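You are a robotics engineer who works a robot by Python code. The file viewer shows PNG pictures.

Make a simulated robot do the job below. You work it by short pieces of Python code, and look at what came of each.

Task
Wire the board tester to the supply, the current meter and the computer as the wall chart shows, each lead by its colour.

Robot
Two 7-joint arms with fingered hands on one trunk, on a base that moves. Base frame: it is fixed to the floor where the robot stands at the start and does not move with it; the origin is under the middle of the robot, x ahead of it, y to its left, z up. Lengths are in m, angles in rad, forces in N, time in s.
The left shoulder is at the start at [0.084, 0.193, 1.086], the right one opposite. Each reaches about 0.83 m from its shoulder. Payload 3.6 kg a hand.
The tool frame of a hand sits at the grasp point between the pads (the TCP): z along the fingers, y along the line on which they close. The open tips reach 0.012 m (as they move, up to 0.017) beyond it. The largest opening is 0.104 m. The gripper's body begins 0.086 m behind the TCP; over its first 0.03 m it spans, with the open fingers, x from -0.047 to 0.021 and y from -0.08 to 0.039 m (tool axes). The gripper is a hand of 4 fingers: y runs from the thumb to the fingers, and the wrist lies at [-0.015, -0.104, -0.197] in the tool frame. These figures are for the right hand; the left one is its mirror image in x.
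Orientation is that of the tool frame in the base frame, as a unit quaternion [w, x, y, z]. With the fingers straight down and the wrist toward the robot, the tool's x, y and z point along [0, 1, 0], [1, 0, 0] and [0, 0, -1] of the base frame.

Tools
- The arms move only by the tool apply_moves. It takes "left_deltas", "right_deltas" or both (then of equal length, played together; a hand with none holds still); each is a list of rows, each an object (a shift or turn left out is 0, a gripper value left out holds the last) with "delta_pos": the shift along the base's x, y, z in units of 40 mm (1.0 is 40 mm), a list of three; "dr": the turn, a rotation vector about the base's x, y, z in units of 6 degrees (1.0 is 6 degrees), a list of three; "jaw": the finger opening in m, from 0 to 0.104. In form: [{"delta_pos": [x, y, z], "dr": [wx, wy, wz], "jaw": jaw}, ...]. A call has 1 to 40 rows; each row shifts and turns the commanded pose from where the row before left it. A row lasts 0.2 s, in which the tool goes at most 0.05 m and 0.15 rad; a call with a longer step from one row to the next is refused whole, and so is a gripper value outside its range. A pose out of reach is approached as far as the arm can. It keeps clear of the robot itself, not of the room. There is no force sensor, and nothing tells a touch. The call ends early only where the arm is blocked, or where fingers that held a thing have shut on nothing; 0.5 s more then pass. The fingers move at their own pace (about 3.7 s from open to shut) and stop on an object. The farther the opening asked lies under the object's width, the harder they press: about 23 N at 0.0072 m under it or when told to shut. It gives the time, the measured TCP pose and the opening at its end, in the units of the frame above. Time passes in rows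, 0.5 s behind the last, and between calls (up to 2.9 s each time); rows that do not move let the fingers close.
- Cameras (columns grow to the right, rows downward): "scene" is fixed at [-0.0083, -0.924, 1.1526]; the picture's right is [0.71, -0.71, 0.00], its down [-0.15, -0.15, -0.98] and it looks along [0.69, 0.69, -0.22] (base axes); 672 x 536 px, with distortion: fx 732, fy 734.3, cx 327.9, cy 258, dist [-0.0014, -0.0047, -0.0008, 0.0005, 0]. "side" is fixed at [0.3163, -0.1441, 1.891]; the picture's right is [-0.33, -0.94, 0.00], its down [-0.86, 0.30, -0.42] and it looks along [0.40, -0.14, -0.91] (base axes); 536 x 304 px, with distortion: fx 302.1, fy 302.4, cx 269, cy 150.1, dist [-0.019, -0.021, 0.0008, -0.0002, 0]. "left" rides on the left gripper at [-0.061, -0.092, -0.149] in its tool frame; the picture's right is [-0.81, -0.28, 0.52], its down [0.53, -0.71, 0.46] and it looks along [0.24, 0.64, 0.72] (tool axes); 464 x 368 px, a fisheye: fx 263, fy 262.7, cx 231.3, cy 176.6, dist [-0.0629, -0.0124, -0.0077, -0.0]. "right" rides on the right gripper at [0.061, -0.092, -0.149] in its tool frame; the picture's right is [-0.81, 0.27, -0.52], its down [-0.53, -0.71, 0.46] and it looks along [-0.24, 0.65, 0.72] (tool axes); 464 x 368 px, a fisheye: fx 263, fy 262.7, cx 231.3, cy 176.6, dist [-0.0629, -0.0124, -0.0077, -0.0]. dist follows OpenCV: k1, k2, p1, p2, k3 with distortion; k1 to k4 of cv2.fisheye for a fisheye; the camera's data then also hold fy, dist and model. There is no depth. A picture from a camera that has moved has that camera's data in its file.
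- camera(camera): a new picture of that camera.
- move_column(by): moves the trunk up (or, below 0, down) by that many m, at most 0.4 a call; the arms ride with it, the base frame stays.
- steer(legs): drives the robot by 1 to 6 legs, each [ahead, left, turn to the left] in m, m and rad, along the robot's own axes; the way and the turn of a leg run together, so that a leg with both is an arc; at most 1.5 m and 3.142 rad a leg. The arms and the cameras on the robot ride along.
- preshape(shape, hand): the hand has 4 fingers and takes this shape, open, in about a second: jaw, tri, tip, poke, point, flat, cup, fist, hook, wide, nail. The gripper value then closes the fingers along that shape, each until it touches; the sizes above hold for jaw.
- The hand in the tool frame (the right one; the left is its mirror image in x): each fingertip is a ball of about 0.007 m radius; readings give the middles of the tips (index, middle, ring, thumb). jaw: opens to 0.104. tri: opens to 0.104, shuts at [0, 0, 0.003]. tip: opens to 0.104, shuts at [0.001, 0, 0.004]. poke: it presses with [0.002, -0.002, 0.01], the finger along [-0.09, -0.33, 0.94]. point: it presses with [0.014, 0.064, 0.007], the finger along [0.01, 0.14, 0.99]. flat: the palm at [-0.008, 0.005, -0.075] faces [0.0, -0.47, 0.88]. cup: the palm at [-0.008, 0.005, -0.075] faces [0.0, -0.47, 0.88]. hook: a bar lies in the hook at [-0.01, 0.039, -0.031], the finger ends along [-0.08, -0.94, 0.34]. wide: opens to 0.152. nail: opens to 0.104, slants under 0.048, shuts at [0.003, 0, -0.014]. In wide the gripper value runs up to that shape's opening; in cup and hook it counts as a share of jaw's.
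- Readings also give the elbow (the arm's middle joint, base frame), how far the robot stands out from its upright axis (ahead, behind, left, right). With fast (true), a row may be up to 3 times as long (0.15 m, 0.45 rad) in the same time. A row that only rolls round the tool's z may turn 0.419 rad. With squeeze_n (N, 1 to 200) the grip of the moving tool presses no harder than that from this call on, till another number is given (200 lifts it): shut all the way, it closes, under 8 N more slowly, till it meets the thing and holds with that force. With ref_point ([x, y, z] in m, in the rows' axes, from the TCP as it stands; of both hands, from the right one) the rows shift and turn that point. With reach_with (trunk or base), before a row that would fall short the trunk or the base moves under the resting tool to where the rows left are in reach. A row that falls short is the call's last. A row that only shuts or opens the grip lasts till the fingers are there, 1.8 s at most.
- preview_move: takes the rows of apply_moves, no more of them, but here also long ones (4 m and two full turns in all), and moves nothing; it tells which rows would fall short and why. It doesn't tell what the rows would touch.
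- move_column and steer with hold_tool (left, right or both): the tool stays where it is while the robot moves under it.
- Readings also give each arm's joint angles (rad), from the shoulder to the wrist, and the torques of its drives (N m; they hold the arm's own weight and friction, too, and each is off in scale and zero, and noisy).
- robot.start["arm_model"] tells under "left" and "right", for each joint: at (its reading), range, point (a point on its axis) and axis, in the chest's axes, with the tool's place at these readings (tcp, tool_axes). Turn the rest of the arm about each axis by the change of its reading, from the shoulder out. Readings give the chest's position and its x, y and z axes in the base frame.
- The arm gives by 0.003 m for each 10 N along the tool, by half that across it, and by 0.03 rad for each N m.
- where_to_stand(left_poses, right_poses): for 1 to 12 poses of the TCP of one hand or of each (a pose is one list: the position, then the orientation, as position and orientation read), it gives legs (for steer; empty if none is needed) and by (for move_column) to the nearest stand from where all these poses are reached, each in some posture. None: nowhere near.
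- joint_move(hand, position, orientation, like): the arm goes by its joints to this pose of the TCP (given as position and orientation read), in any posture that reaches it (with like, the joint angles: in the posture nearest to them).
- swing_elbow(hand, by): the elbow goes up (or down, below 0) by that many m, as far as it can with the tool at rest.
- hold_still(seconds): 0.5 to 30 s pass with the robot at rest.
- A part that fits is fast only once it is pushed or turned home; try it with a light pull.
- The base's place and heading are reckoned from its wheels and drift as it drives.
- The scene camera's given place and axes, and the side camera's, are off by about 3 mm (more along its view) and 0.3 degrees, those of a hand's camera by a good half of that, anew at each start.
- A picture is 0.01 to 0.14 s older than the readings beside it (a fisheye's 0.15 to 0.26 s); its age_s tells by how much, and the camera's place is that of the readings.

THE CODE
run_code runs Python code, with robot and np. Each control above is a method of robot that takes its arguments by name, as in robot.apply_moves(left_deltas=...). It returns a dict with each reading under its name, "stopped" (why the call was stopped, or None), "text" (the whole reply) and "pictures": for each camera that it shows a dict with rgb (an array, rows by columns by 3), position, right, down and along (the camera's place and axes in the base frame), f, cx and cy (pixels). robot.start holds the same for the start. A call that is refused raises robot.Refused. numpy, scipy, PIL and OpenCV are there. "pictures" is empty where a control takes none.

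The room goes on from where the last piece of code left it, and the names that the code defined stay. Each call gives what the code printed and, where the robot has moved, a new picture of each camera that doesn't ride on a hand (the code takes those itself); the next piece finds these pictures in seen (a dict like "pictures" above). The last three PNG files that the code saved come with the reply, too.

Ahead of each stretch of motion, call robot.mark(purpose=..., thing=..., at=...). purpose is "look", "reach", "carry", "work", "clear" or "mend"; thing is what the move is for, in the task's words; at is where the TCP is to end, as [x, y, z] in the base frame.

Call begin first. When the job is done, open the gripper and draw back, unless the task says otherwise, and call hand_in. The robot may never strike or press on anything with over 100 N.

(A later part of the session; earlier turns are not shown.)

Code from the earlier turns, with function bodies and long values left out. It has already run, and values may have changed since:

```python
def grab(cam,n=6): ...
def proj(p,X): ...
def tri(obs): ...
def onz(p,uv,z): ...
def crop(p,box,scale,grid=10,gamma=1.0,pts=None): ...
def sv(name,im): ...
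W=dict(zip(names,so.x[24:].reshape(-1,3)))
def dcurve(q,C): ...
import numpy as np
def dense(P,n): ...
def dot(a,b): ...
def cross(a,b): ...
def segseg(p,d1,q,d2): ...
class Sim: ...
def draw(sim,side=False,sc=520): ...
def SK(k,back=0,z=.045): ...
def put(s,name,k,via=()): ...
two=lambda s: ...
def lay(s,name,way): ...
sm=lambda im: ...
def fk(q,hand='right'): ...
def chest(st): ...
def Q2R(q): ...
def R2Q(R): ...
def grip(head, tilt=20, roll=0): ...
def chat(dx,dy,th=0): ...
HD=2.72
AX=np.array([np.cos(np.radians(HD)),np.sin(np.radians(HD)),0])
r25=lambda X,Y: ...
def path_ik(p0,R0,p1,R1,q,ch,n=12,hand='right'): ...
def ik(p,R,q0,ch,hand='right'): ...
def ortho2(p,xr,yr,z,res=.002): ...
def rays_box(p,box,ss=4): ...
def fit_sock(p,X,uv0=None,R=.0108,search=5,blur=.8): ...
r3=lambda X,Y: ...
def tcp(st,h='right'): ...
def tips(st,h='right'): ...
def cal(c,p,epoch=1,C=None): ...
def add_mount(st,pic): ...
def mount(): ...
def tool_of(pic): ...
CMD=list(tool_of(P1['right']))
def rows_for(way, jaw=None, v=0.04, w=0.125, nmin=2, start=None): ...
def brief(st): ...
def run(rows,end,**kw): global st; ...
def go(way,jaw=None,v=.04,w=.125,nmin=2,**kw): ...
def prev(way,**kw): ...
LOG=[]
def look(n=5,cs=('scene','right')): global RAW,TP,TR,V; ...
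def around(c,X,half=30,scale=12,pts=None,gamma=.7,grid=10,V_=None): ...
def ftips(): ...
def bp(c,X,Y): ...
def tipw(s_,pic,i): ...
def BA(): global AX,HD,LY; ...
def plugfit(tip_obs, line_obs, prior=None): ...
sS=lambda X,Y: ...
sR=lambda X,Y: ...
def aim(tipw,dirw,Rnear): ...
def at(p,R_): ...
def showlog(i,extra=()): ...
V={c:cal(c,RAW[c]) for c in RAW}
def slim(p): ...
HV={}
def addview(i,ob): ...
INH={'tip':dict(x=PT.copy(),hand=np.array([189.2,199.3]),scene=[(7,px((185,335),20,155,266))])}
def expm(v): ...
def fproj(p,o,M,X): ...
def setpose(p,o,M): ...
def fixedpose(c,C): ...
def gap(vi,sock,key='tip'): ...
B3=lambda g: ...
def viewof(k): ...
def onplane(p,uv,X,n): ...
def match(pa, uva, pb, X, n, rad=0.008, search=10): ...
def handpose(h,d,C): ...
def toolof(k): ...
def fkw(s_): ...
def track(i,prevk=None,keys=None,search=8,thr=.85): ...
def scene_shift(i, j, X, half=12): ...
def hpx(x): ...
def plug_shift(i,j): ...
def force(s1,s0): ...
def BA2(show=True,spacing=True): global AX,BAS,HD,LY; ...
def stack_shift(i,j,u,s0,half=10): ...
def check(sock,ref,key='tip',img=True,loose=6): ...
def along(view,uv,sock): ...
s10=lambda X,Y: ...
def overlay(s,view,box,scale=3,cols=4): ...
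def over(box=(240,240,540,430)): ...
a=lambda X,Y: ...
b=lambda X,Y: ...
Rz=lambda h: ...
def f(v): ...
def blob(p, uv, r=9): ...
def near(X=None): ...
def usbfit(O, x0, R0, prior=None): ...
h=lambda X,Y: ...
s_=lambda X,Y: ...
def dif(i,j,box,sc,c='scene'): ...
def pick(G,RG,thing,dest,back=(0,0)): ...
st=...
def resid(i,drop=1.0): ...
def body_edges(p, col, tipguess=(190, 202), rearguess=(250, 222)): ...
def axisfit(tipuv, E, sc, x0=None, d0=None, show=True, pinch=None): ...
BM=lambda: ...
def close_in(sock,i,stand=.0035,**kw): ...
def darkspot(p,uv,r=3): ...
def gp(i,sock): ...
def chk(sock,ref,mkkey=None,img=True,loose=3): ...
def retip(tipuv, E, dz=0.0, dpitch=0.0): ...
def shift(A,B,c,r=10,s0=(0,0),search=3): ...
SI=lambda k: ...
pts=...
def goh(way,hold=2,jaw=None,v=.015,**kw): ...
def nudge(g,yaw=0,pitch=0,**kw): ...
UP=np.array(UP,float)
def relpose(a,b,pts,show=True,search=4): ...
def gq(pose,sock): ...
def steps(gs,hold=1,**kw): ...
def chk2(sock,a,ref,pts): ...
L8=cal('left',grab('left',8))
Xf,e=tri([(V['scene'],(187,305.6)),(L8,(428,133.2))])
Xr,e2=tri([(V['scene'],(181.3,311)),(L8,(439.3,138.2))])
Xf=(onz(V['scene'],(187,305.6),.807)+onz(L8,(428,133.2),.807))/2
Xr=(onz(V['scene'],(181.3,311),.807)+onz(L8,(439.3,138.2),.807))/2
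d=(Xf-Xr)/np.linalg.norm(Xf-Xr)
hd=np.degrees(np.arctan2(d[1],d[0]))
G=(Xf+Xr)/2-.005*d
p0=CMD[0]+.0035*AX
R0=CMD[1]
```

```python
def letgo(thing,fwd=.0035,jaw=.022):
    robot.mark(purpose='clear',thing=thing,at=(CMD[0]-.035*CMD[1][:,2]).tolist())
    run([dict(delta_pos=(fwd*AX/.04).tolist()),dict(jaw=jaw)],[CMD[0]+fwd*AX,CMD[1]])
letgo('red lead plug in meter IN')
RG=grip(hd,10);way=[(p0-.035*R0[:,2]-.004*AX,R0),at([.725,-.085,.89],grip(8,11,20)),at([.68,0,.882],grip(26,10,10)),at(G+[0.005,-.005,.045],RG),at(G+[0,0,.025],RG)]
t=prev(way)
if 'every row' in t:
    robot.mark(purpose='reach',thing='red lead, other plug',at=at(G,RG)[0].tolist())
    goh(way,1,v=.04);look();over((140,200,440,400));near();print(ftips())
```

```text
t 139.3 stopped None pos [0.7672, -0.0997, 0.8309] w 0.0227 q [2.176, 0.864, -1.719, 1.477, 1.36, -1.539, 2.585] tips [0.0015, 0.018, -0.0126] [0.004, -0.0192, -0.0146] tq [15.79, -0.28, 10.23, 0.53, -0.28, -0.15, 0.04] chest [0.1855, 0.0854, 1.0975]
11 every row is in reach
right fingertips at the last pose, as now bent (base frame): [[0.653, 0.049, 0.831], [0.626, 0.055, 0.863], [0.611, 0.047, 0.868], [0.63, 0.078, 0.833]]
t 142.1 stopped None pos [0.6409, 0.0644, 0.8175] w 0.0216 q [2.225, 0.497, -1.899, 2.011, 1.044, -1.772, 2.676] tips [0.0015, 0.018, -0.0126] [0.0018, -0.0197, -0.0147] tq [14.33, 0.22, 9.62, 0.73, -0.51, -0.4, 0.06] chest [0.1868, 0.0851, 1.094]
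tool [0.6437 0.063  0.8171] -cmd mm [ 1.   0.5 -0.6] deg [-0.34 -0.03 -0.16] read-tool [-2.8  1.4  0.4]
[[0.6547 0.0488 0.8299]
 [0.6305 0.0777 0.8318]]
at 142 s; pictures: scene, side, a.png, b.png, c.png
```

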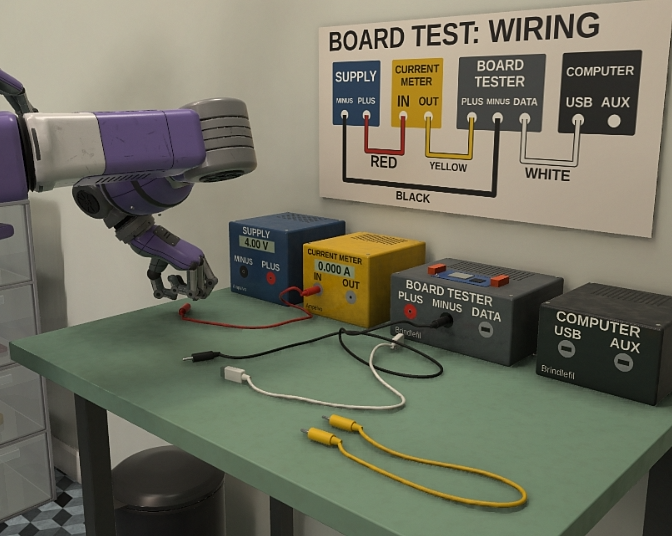

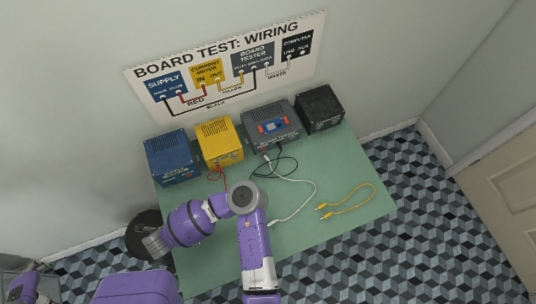

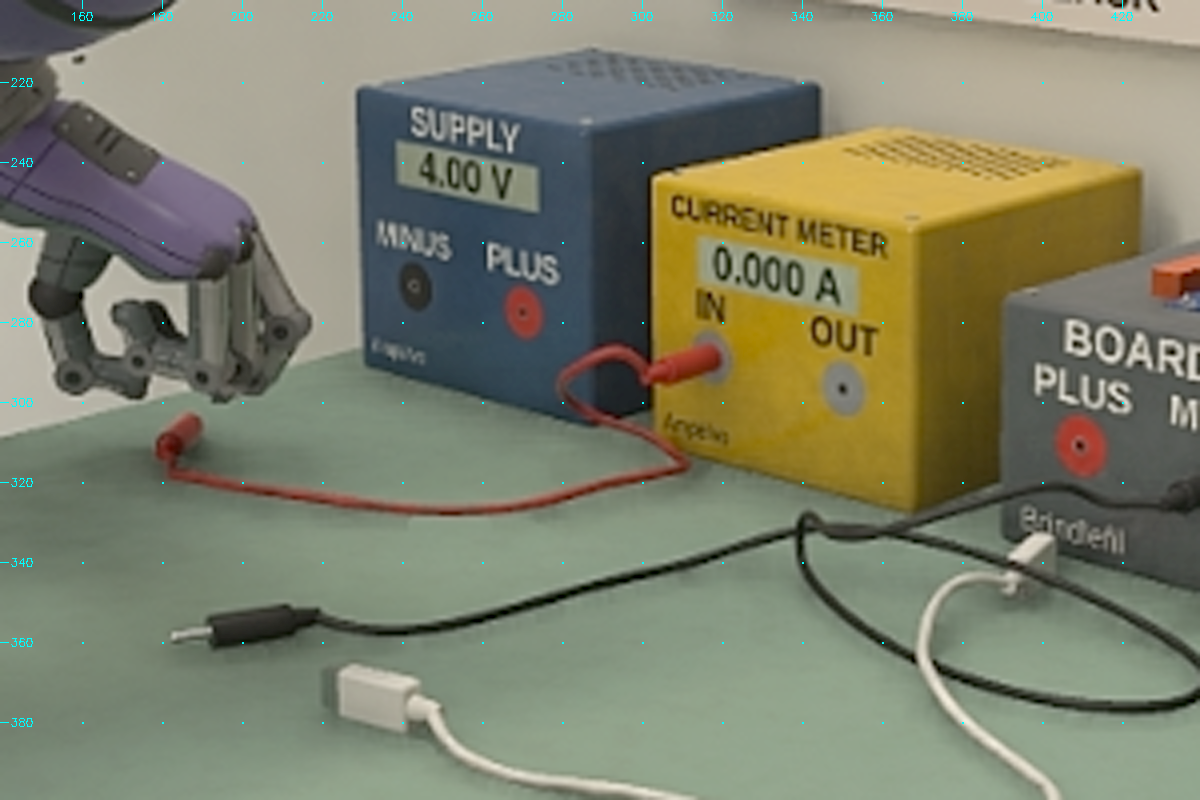

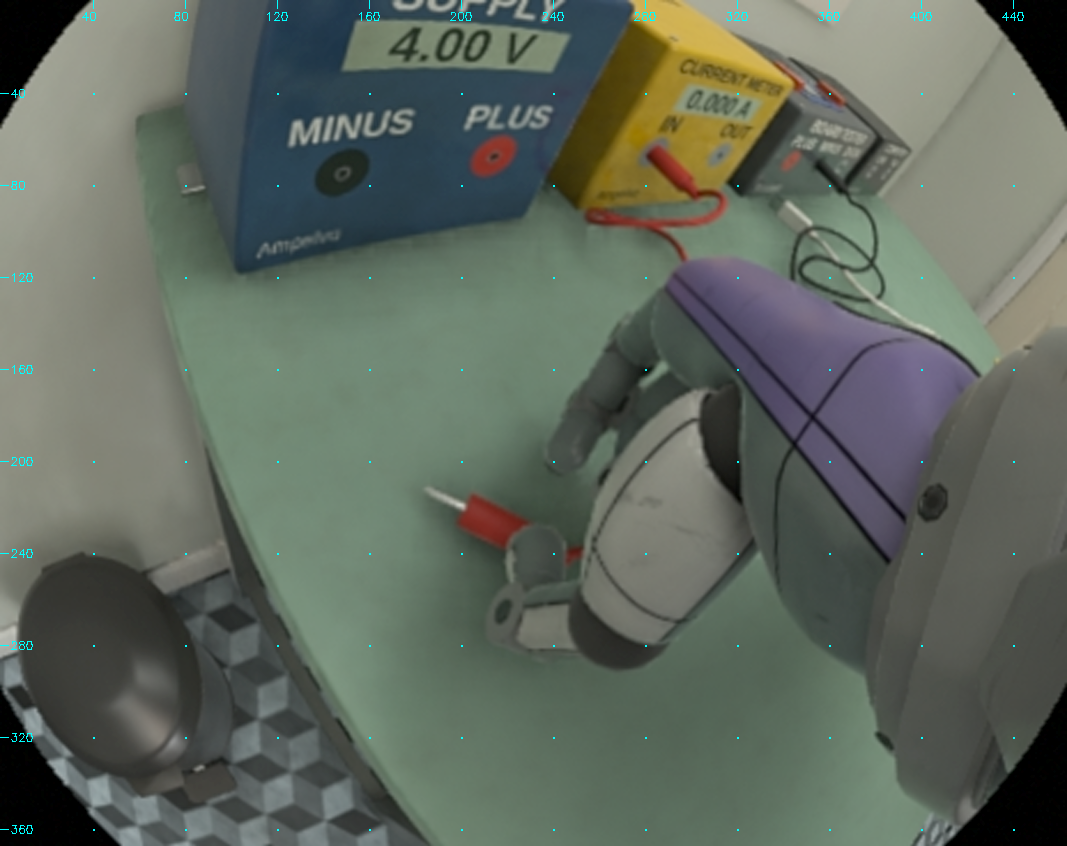

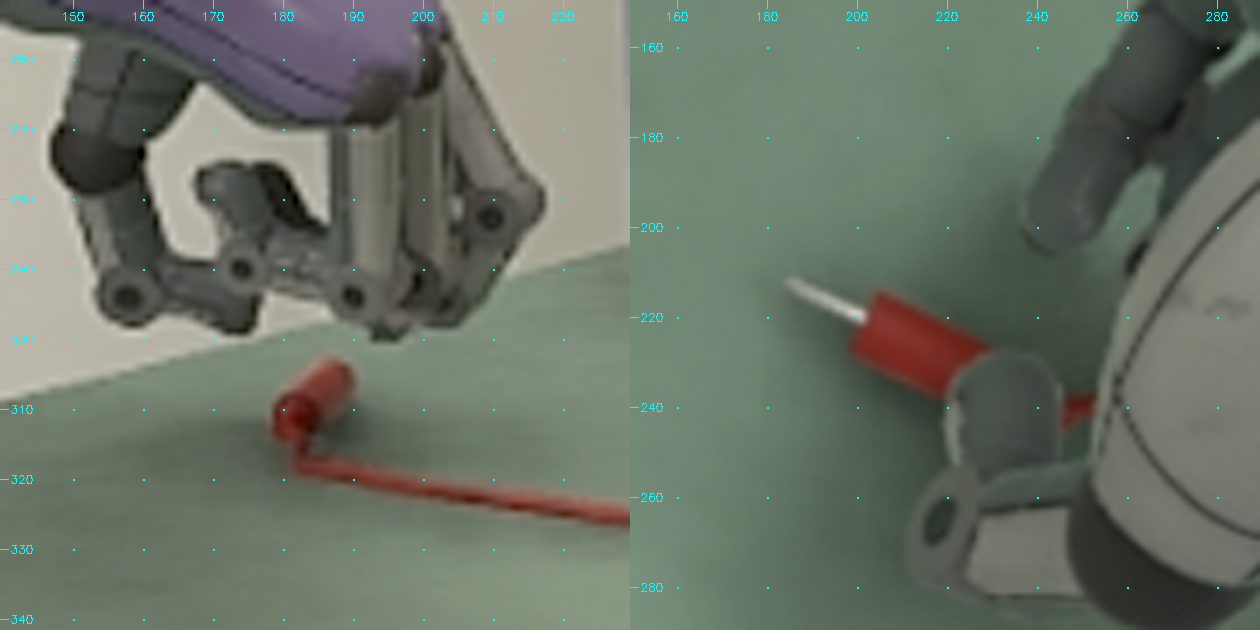

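```python
i=len(LOG)-1;p=V['right'];ob={}
for k in ['s_minus','s_plus','m_out','t_plus']:
    uv,e=fit_sock(p,W[k]);ob[k]=(uv,.12 if k[0]=='s' else .3);print(k,e)
addview(i,ob);BA2(False);print(i,resid(i));pv=viewof(i);tp,tr=toolof(i)
Xt=onz(pv,(184,211.8),.8067);Xe=onz(pv,(222,230.8),.8067);d=(Xt-Xe)/np.linalg.norm(Xt-Xe);hd=np.degrees(np.arctan2(d[1],d[0]));print(Xt,hd,tp-CMD[0])
G=Xt-.0335*d;G[2]=.808;G-=tp-CMD[0];RG=grip(hd,10)
pick(G,RG,'red lead plug to supply PLUS',at(W['s_plus']-.02*AX,grip(-1,10,28))[0],(1,-1))
if .005<st['right_grip_width']<.011:
    PT,PD=np.array([.0355,-.005,-.0065]),np.array([.977,-.09,.19]);pre=aim(W['s_plus']-.04*AX,AX,grip(HD-5,11,28))
    goh([at([.675,.035,.85],grip(20,10,14)),pre],2,v=.04,squeeze_n=10)
look(8,('scene','right','left'));over((140,200,440,400));T=TP+TR@PT
sv('c.png',np.hstack([around('left',T,25,13,np.array([T,W['s_plus']]),.7,5),crop(V['right'],(170,170,270,270),6.5,10,.8)]))
```

```text
s_minus 0.02871424091482972
s_plus 0.02590383551835092
m_out 0.0596087035834864
t_plus 0.11045135631443026
51 {'s_minus': [0.0, -0.0], 's_plus': [-0.0, 0.0], 'm_out': [-0.1, 0.0], 't_plus': [0.1, 0.0]}
[0.6671 0.0872 0.8067] 38.62559557190926 [-0.0008  0.0018 -0.0006]
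t 143.1 stopped None pos [0.6419, 0.0636, 0.7932] w 0.0216 q [2.171, 0.483, -1.918, 1.979, 0.998, -1.758, 2.709] tips [0.0026, 0.0177, -0.0131] [0.0018, -0.0197, -0.0147] tq [14.26, -0.31, 9.81, 0.96, -0.35, -0.53, -0.01] chest [0.1869, 0.0851, 1.094]
t 144.6 stopped None pos [0.6418, 0.0633, 0.7934] w 0.0067 q [2.18, 0.478, -1.936, 1.977, 1.004, -1.744, 2.714] tips [0.0036, 0.0084, -0.0132] [0.0029, -0.0134, -0.0158] tq [15.56, -0.32, 9.9, 1.15, -0.43, -0.58, 0.05] chest [0.187, 0.0855, 1.0968]
t 145.7 stopped None pos [0.6455, 0.0594, 0.8165] w 0.0066 q [2.218, 0.51, -1.899, 2.0, 1.038, -1.768, 2.679] tips [0.0036, 0.0084, -0.0132] [0.0029, -0.0134, -0.0158] tq [15.19, -0.55, 9.63, 0.56, -0.4, -0.58, 0.03] chest [0.1869, 0.0855, 1.0968]
t 147.9 stopped None pos [0.7069, 0.0115, 0.832] w 0.0046 q [2.129, 0.749, -1.646, 1.707, 1.374, -1.604, 2.873] tips [0.0058, 0.0091, -0.0131] [0.0016, -0.0124, -0.0154] tq [15.74, 0.4, 10.0, 1.16, -0.3, -0.15, 0.03] chest [0.1869, 0.0845, 1.0973]
tool [0.7084 0.0093 0.8326] -cmd mm [ 1.2 -0.5  0.2] deg [-0.33  0.07  0.04] read-tool [-1.5  2.2 -0.6]
at 148 s; pictures: scene, side, a.png, b.png, c.png
```

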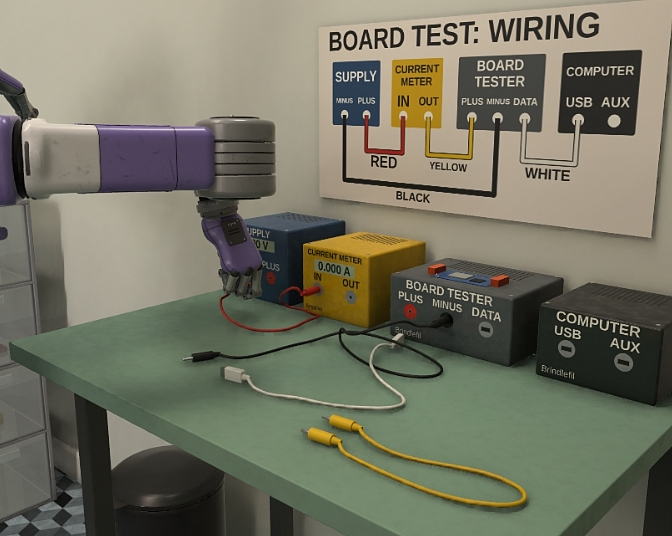

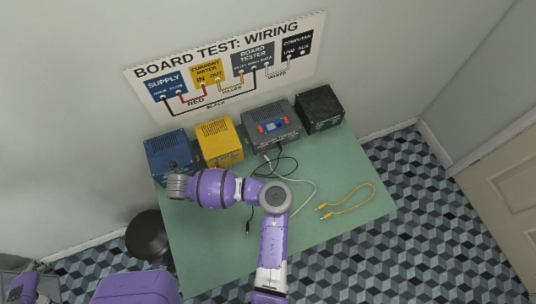

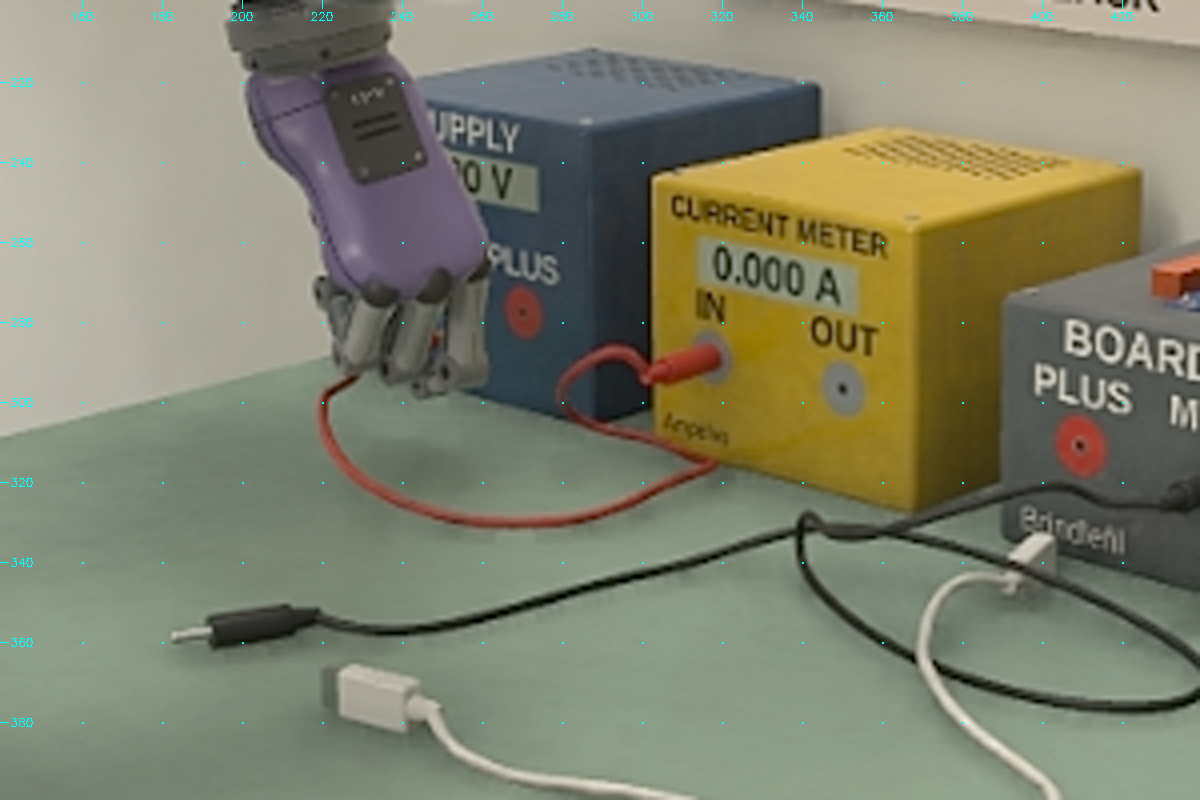

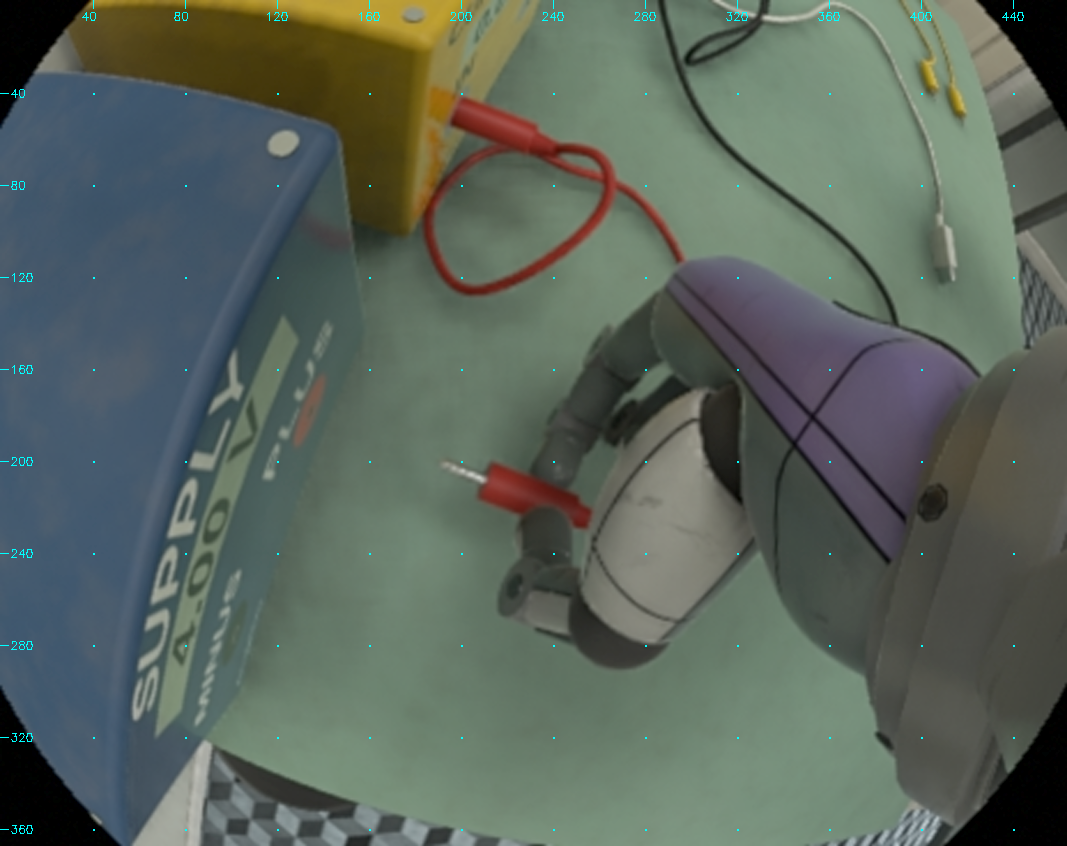

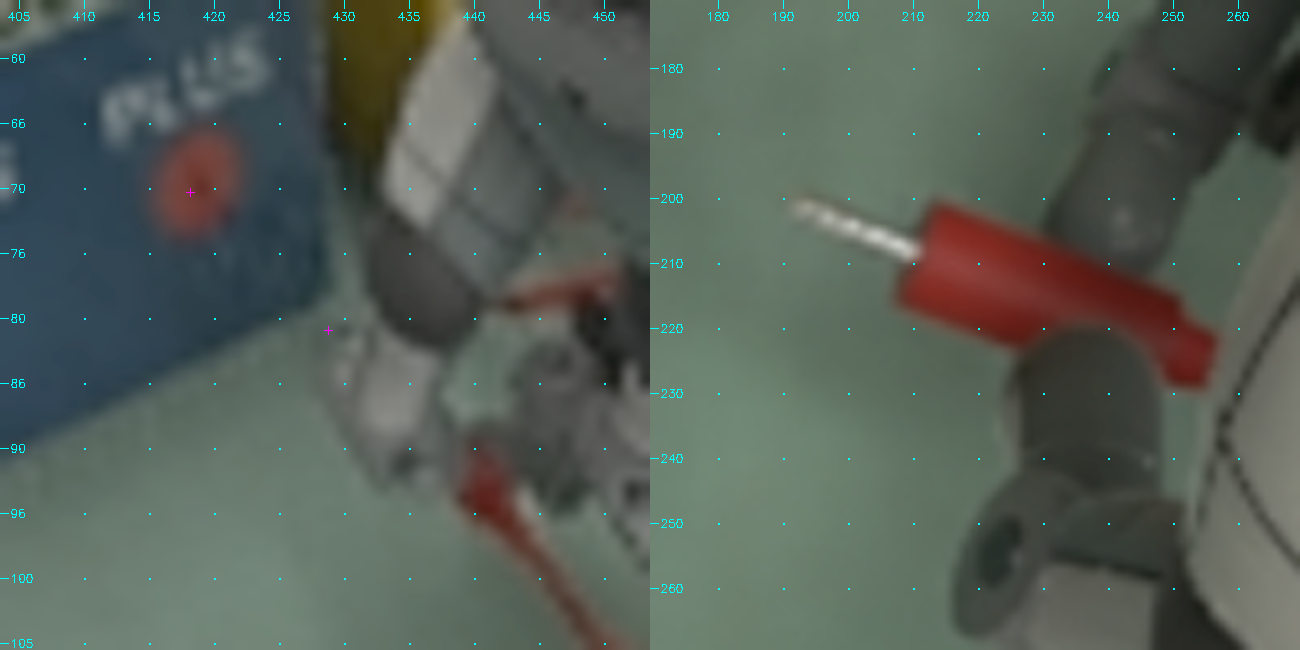

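```python
i=len(LOG)-1;p=V['right'];ob={}
for k in ['s_plus','s_minus']:
    uv,e=fit_sock(p,W[k]);print(k,uv,e);ob[k]=(uv,.25 if k=='s_plus' else .6)
for k,uv,r in[('scr_s_fr',(123,62),10),('scr_m_fl',(179,6.4),6)]: ob[k]=(blob(p,uv,r),.2)
print(ob)
v43=viewof(43)
for k,uv,uv2 in[('y1b',(421.5,86),(403.3,32.5)),('y2b',(432,96),(415.2,43.3))]:
    W[k]=onz(v43,uv,.807);u,c=match(v43,np.array(uv),p,W[k],UP,.018,5);print(u,c,uv2);HV[43]['ob'][k]=(np.array(uv),.3);ob[k]=(u,.4)
addview(i,ob);BA2(False);print(i,resid(i),toolof(i)[0]-TP)
E=body_edges(p,'red',(191,200.8),(250,222));tp,tr=toolof(i)
PTn,PDn=axisfit(np.array([190.6,200.9]),E,[])
S16=cal('scene',grab('scene',16));L16=cal('left',grab('left',16));pl=np.array([tp+tr@(PTn-s*PDn) for s in(0,.014,.0417,.051)])
sv('a.png',np.hstack([crop(S16,(232,270,264,302),22,5,.6,proj(S16,pl)),crop(L16,(414,66,446,98),22,5,.7,proj(L16,np.vstack([pl,W['s_plus']])))]));print(proj(S16,pl),proj(L16,pl),proj(L16,W['s_plus']),fit_sock(L16,W['s_plus']))
```

```text
s_plus [134.1423 178.5205] 0.08499099412446445
s_minus [101.7088 274.4967] 0.20105719885357956
{'s_plus': (array([134.1423, 178.5205]), 0.25), 's_minus': (array([101.7088, 274.4967]), 0.6), 'scr_s_fr': (array([122.7145,  61.6917]), 0.2), 'scr_m_fl': (array([179.3323,   6.1073]), 0.2)}
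[403.8454  32.1495] 0.966391384601593 (403.3, 32.5)
[414.8226  42.2118] 0.9759729504585266 (415.2, 43.3)
52 {'s_plus': [0.0, -0.2], 's_minus': [-0.2, 0.3], 'scr_s_fr': [0.0, -0.0], 'scr_m_fl': [-0.0, 0.1], 'y1b': [-0.1, 0.0], 'y2b': [-0.0, 0.0]} [-0.0007  0.0007 -0.0008]
PT [35.37 -5.61 -8.42] PD [ 0.979 -0.106  0.174] R 5.67 sd [0.91 2.88 4.61 4.83 8.2  0.11] stick 32.4 res [-0.  0.] [-0.1 -0.4  0.2  0.6 -0.1]
[[253.0413 281.3472]
 [246.7598 283.0845]
 [234.0184 286.608 ]
 [229.6445 287.8175]] [[428.9586  80.9378]
 [432.8448  85.1862]
 [440.5852  94.0544]
 [443.1901  97.1717]] [418.1457  70.3045] (array([418.7681,  69.5852]), np.float64(0.07389370188982533))
at 148 s; pictures: a.png
```

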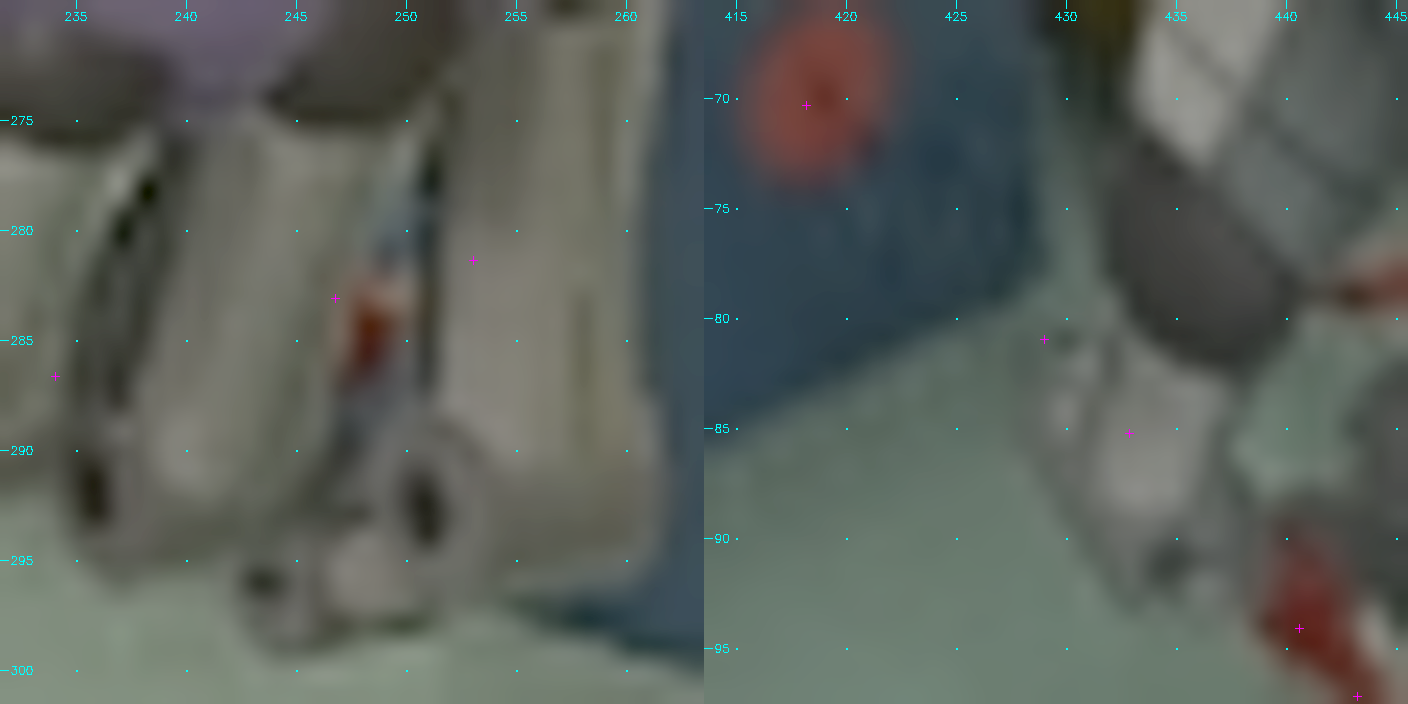

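```python
SC=[(S16,(tp,tr),np.array([249.7,283.0]),.0075,0,np.array([1.5,.3]))]
PT,PD=axisfit(np.array([190.6,200.9]),E,SC);gp(i,'s_plus')
def close_in(sock,pose,stand=.0025,yaw=0,**kw):
    tp,tr=pose;p_,R_=aim(W[sock]-stand*AX,Rz(np.radians(yaw))@AX,tr)
    return goh([(CMD[0]+p_-tp,R_@tr.T@CMD[1])],**kw)
robot.mark(purpose='work',thing='red lead plug into supply PLUS',at=(CMD[0]+.056*AX).tolist())
close_in('s_plus',(tp,tr),yaw=1);look(8);T=TP+TR@PT;plug_shift(i,i+1)
sv('b.png',crop(V['right'],(0,0,464,368),2.3,40,.8))
sv('c.png',np.hstack([around('scene',T,16,22,np.array([T,T-.014*AX]),.6,5),around('right',T-.01*AX,44,8,np.array([T]))]))
```

```text
PT [35.12 -4.81 -7.13] PD [ 0.974 -0.083  0.212] R 5.69 sd [0.25 0.42 0.63 1.55 2.51 0.09] stick 32.4 res [-0.  0.] [ 0.  -0.  -0.1 -0.4  0.2  0.6  0.1]
view 52 socket-tip (ahead,left,up) [39.93  0.27  0.42] dir deg [ 0.2 -1.4]
t 149.2 stopped None pos [0.7442, 0.0123, 0.8305] w 0.0053 q [2.136, 0.693, -1.665, 1.55, 1.363, -1.552, 2.768] tips [0.004, 0.009, -0.0133] [0.0028, -0.012, -0.0157] tq [16.29, 0.22, 10.59, 0.93, -0.33, -0.11, 0.09] chest [0.1854, 0.085, 1.0975]
tool [0.7442 0.0115 0.8305] -cmd mm [-0.6  0.  -1.5] deg [-0.04  0.11  0.06] read-tool [ 0.   0.8 -0. ]
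plug shift px [ 0.04 -0.06] corr 0.97
at 149 s; pictures: scene, side, b.png, c.png
```

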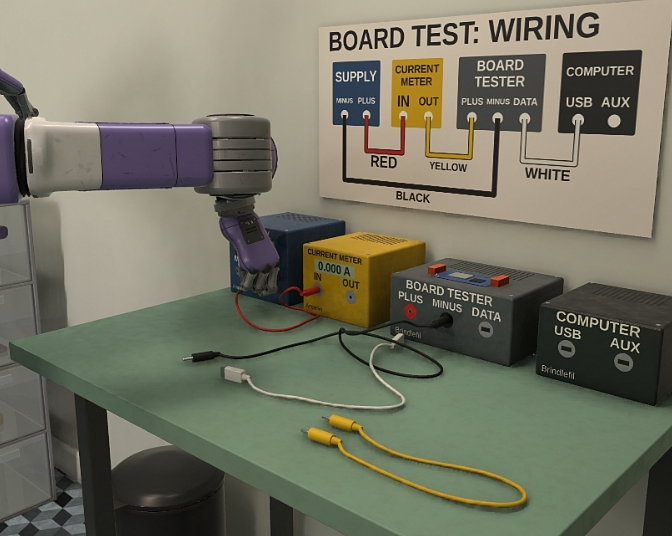

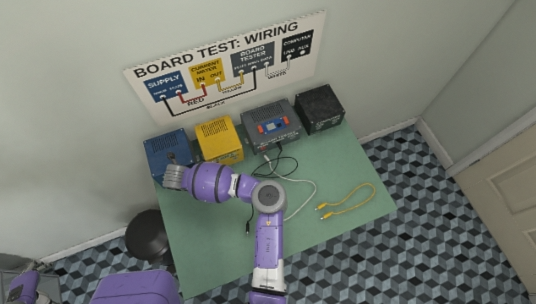

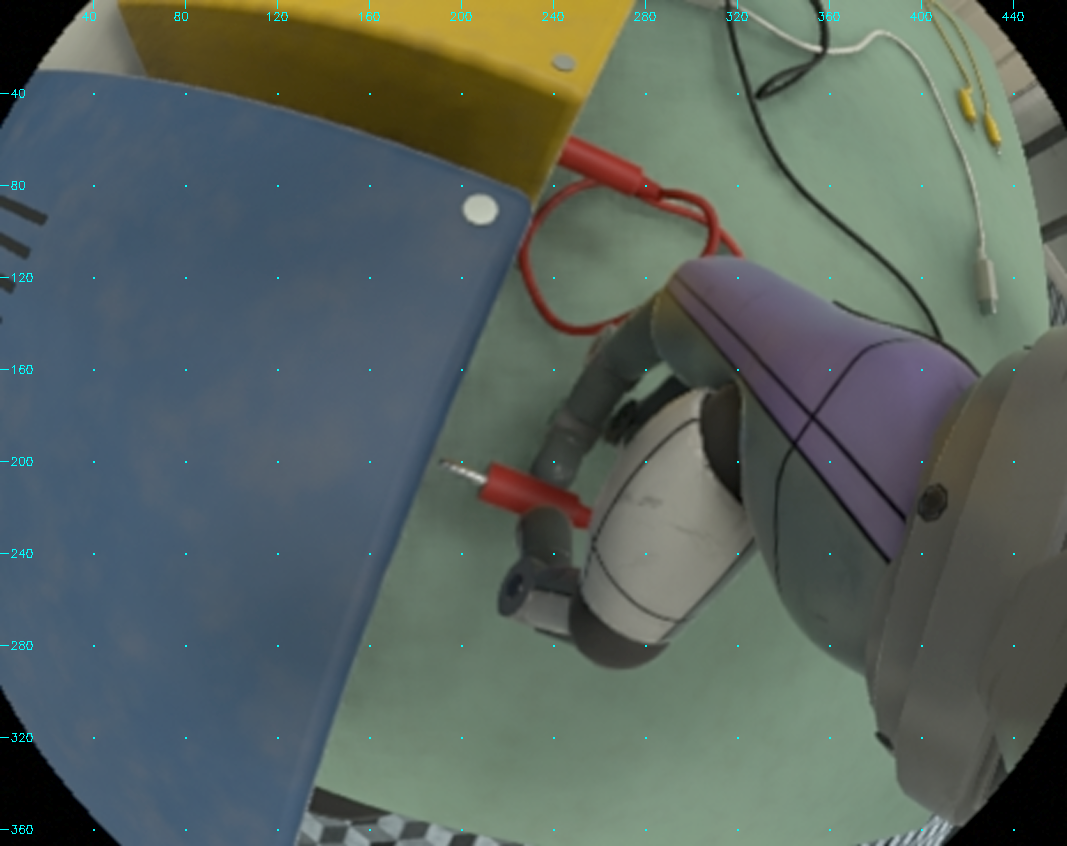

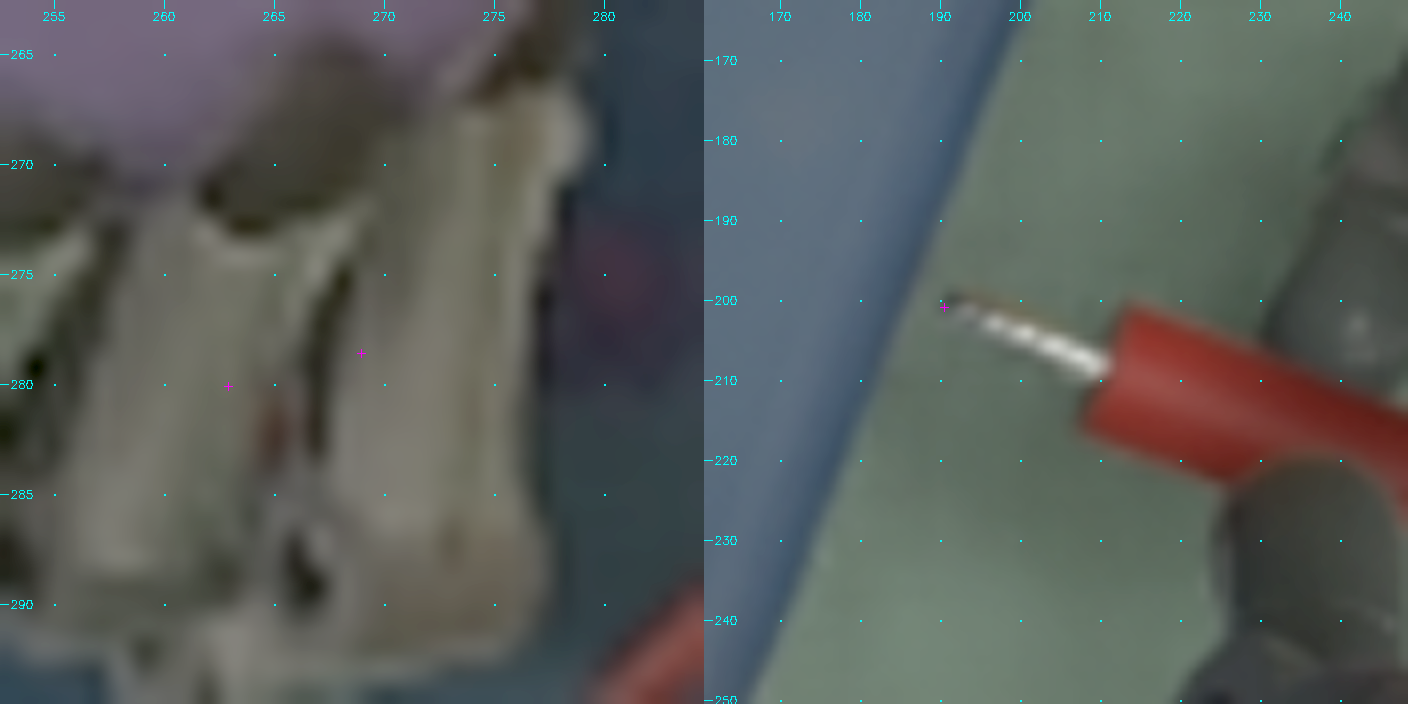

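```python
i=len(LOG)-1;p=V['right'];ob={}
for k,uv,r in[('scr_s_fr',(208.5,91),12),('scr_m_fl',(245,26.7),7)]: ob[k]=(blob(p,uv,r),.2)
ob.update(track(i,40,['v_s_rf'],search=6,thr=.7))
v52=viewof(52)
for k in('y1b','y2b'): ob[k]=(match(v52,HV[52]['ob'][k][0],p,W[k],UP,.018,5)[0],.3)
for k,uv,z in[('w1b',(410,106),.812),('r1b',(229,60.5),.848)]:
    W[k]=onz(v52,uv,z);u,c=match(v52,np.array(uv,float),p,W[k],UP,.018 if k=='w1b' else .009,5);print(u,c);HV[52]['ob'][k]=(np.array(uv,float),.3);ob[k]=(u,.3)
addview(i,ob);HV[i]['loose']=2
u0=np.array([240,276.]);s,c=shift(SI(52),SI(53),u0,10,(17,-3));print(s,c)
tp,tr=toolof(52);x0=tr.T@(onplane(viewof('scene'),u0,tp+tr@[0,.035,0],tr[:,1])-tp)
INH['kn52']=dict(x=x0,prior=(x0,.005),scene=[(52,u0),(53,u0+s)],ss=.15)
BA2(False);print(resid(i));gp(52,'s_plus');g=gp(i,'s_plus')
print([np.round(proj(viewof('scene'),toolof(k)[0]+toolof(k)[1]@INH['kn52']['x'])-u,2) for k,u in INH['kn52']['scene']])
```

```text
[428.5424 120.7297] 0.9746014475822449
[274.6574  78.9503] 0.9725455045700073
[17.7861 -2.6902] 0.9387773949333102
{'scr_s_fr': [-0.0, -0.0], 'scr_m_fl': [0.0, 0.0], 'v_s_rf': [0.0, -0.0], 'y1b': [-0.0, 0.0], 'y2b': [-0.0, -0.1], 'w1b': [0.1, -0.1], 'r1b': [-0.0, 0.0]}
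view 52 socket-tip (ahead,left,up) [39.91  0.31  0.48] dir deg [ 0.2 -1.4]
view 53 socket-tip (ahead,left,up) [ 3.3  -0.48  0.84] dir deg [ 1.  -0.1]
[array([-0.05, -0.02]), array([0.05, 0.02])]
at 149 s; pictures: none, as the robot has not moved
```

```python
pts=[(tuple(HV[53]['ob'][k][0]),W[k][2]) for k in HV[53]['ob']]+[((12,110),.9316),((5,125),.9316),((331,40),.83),((383,15),.803),((280,83),.846)]
steps([[.001,-.0005,.0008],[.0015,0,0],[.002,0,0],[.002,0,0],[.002,0,0]]);chk2('s_plus',53,53,pts)
```

```text
t 150.8 stopped None pos [0.7482, 0.0122, 0.8313] w 0.0056 q [2.136, 0.681, -1.66, 1.517, 1.365, -1.553, 2.745] tips [0.0027, 0.0089, -0.013] [0.0027, -0.0119, -0.0153] tq [18.91, 0.82, 12.27, -1.39, -2.04, 1.08, 0.27] chest [0.185, 0.0853, 1.0969]
tool [0.7505 0.0119 0.833 ] -cmd mm [-2.9  0.5  0.1] deg [-0.11  0.21  0.02] read-tool [-2.3  0.3 -1.7]
12 pts, median res 0.04
socket-tip (ahead,left,up) [-1.82  0.08 -0.74] dir deg [ 1.  -0.1]
log 54
plug shift px [ 4.04 -1.24] corr 0.97
push force est [9.3 1.  0.6]
at 151 s; pictures: scene, side, b.png
```

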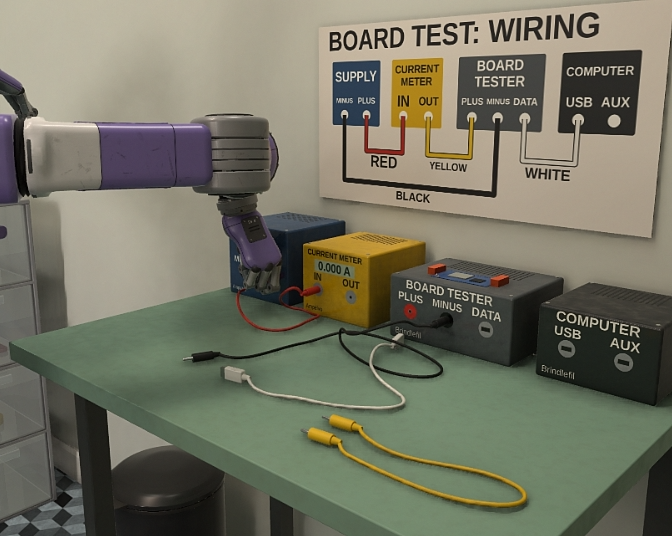

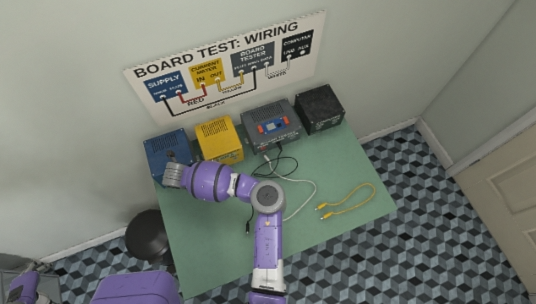

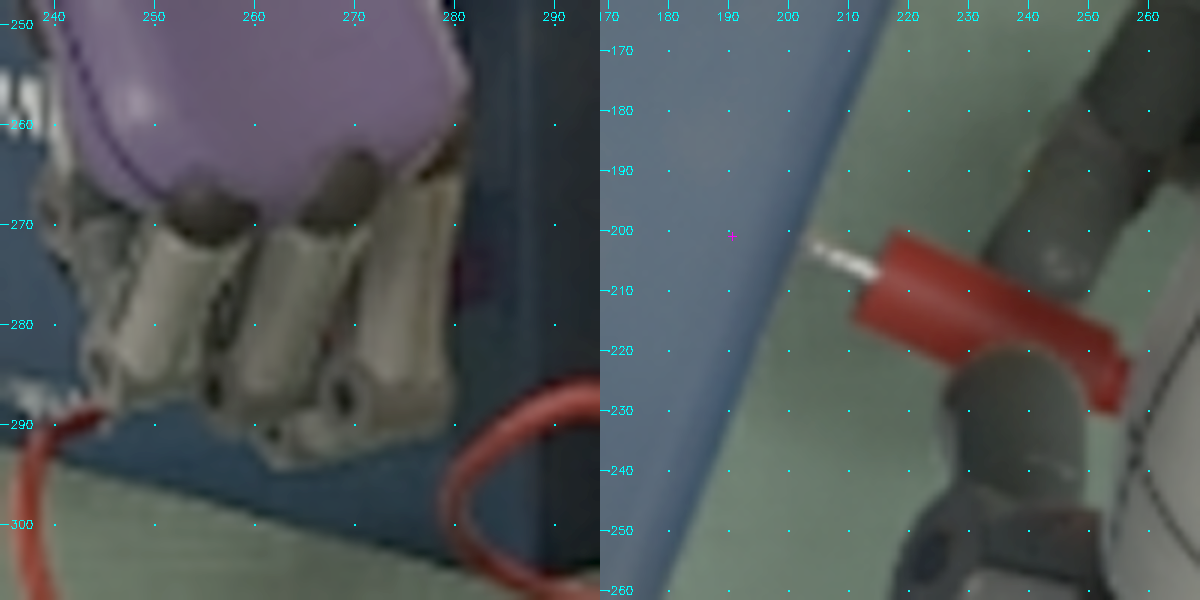

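```python
S16=cal('scene',grab('scene',16));L16=cal('left',grab('left',16));P54=relpose(53,54,pts)
E=body_edges(V['right'],'red',(195.5,198.5),(252,223));PTx,PDx=retip(np.array([195.5,198.6]),E)
pl=np.array([P54[0]+P54[1]@(PTx-s*PDx) for s in(0,.014,.0417,.051)]);print(np.round(BM()@(W['s_plus']-pl[0])*1e3,2),proj(S16,pl),proj(S16,W['s_plus']))
sv('a.png',np.hstack([crop(S16,(252,264,284,296),22,5,.6,proj(S16,np.vstack([pl,W['s_plus']]))),crop(L16,(408,58,440,90),22,5,.7,proj(L16,np.vstack([pl,W['s_plus']]))+[.62,-.72])]))
for r_ in range(275,287): print(r_,[S16['rgb'][r_,c_].tolist() for c_ in range(265,270)])
```

```text
12 pts, median res 0.04
PT [32.94 -1.62 -7.6 ] PD [0.977 0.005 0.212] [-0.  0.]
[0.62 2.76 0.67] [[271.2888 278.3689]
 [264.9207 279.4383]
 [252.0247 281.6035]
 [247.6042 282.3456]] [270.4384 277.6551]
275 [[69, 70, 59], [65, 67, 55], [57, 60, 48], [55, 56, 46], [52, 52, 43]]
276 [[67, 68, 57], [64, 66, 54], [52, 53, 43], [53, 54, 44], [35, 34, 27]]
277 [[64, 65, 54], [57, 58, 48], [52, 53, 43], [46, 45, 37], [27, 25, 18]]
278 [[61, 62, 52], [53, 54, 43], [48, 48, 39], [36, 34, 28], [30, 28, 23]]
279 [[59, 60, 50], [54, 54, 44], [49, 47, 40], [33, 31, 26], [31, 29, 25]]
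280 [[55, 55, 46], [48, 47, 38], [45, 41, 34], [34, 29, 25], [36, 33, 29]]
281 [[54, 55, 45], [48, 47, 38], [31, 26, 20], [37, 30, 26], [38, 33, 29]]
282 [[51, 52, 42], [50, 50, 42], [23, 19, 15], [37, 31, 28], [44, 40, 36]]
283 [[50, 51, 42], [43, 44, 38], [24, 24, 20], [41, 39, 36], [48, 46, 42]]
284 [[50, 52, 43], [31, 32, 26], [36, 37, 33], [49, 49, 46], [47, 47, 42]]
285 [[49, 51, 42], [32, 33, 27], [43, 44, 40], [47, 47, 43], [43, 43, 39]]
286 [[37, 38, 31], [30, 31, 25], [48, 49, 45], [30, 30, 27], [25, 24, 20]]
at 151 s; pictures: a.png
```

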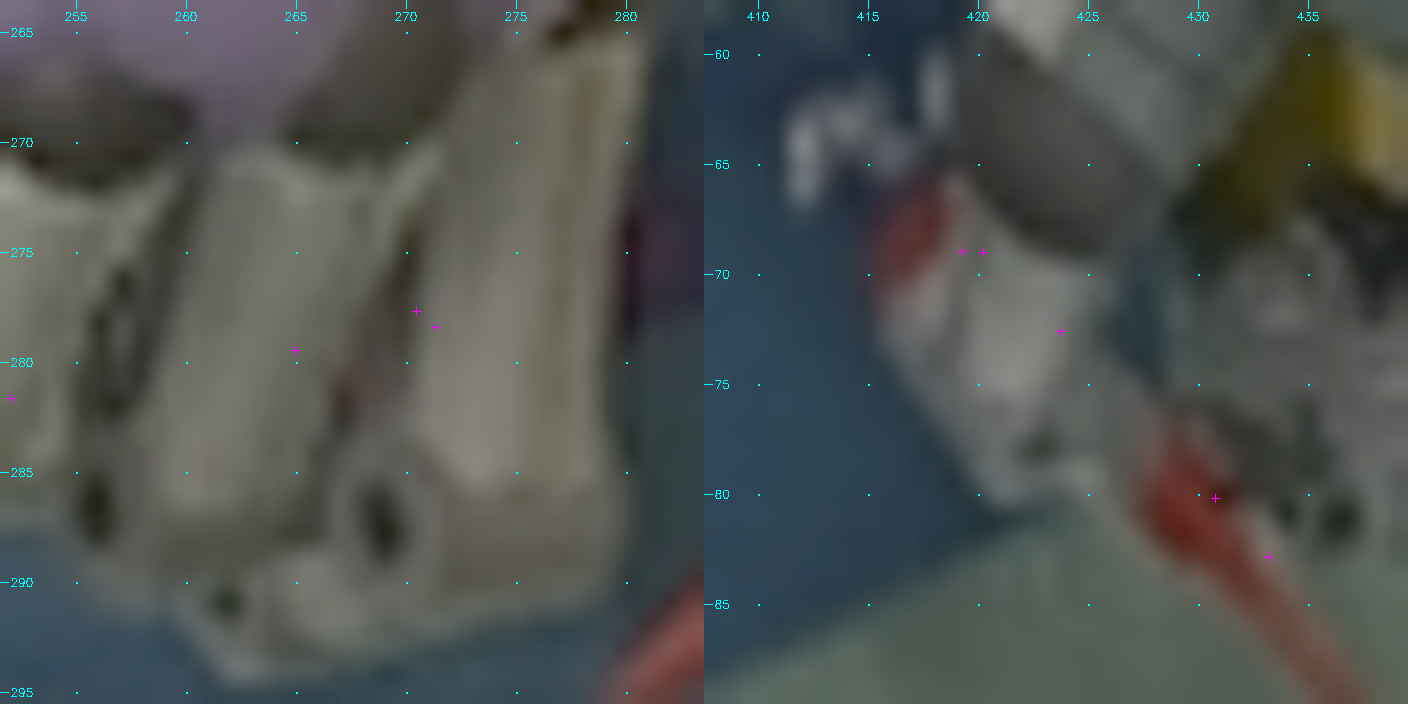

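```python
robot.mark(purpose='mend',thing='red lead plug (line it up again with supply PLUS)',at=(CMD[0]-.007*AX).tolist())
steps([[-.004,0,0],[-.003,.0015,0]],2);chk2('s_plus',53,53,pts)
sv('a.png',crop(V['right'],(180,175,270,265),9,10,.8))
```

```text
t 151.7 stopped None pos [0.7446, 0.0134, 0.8318] w 0.0056 q [2.135, 0.688, -1.656, 1.541, 1.361, -1.557, 2.763] tips [0.0043, 0.0092, -0.0135] [0.0041, -0.0129, -0.0167] tq [16.3, -0.07, 10.45, 0.63, -0.18, -0.15, -0.01] chest [0.1872, 0.0854, 1.0979]
tool [0.7475 0.0123 0.8321] -cmd mm [ 1.2 -0.2 -0.7] deg [-0.14 -0.01  0.05] read-tool [-2.9  1.1 -0.3]
12 pts, median res 0.07
socket-tip (ahead,left,up) [ 0.86 -1.42 -1.09] dir deg [1.  0.1]
log 55
plug shift px [ 1.37 -3.82] corr 0.89
push force est [-0.7  0.1  0. ]
at 152 s; pictures: scene, side, b.png, a.png
```

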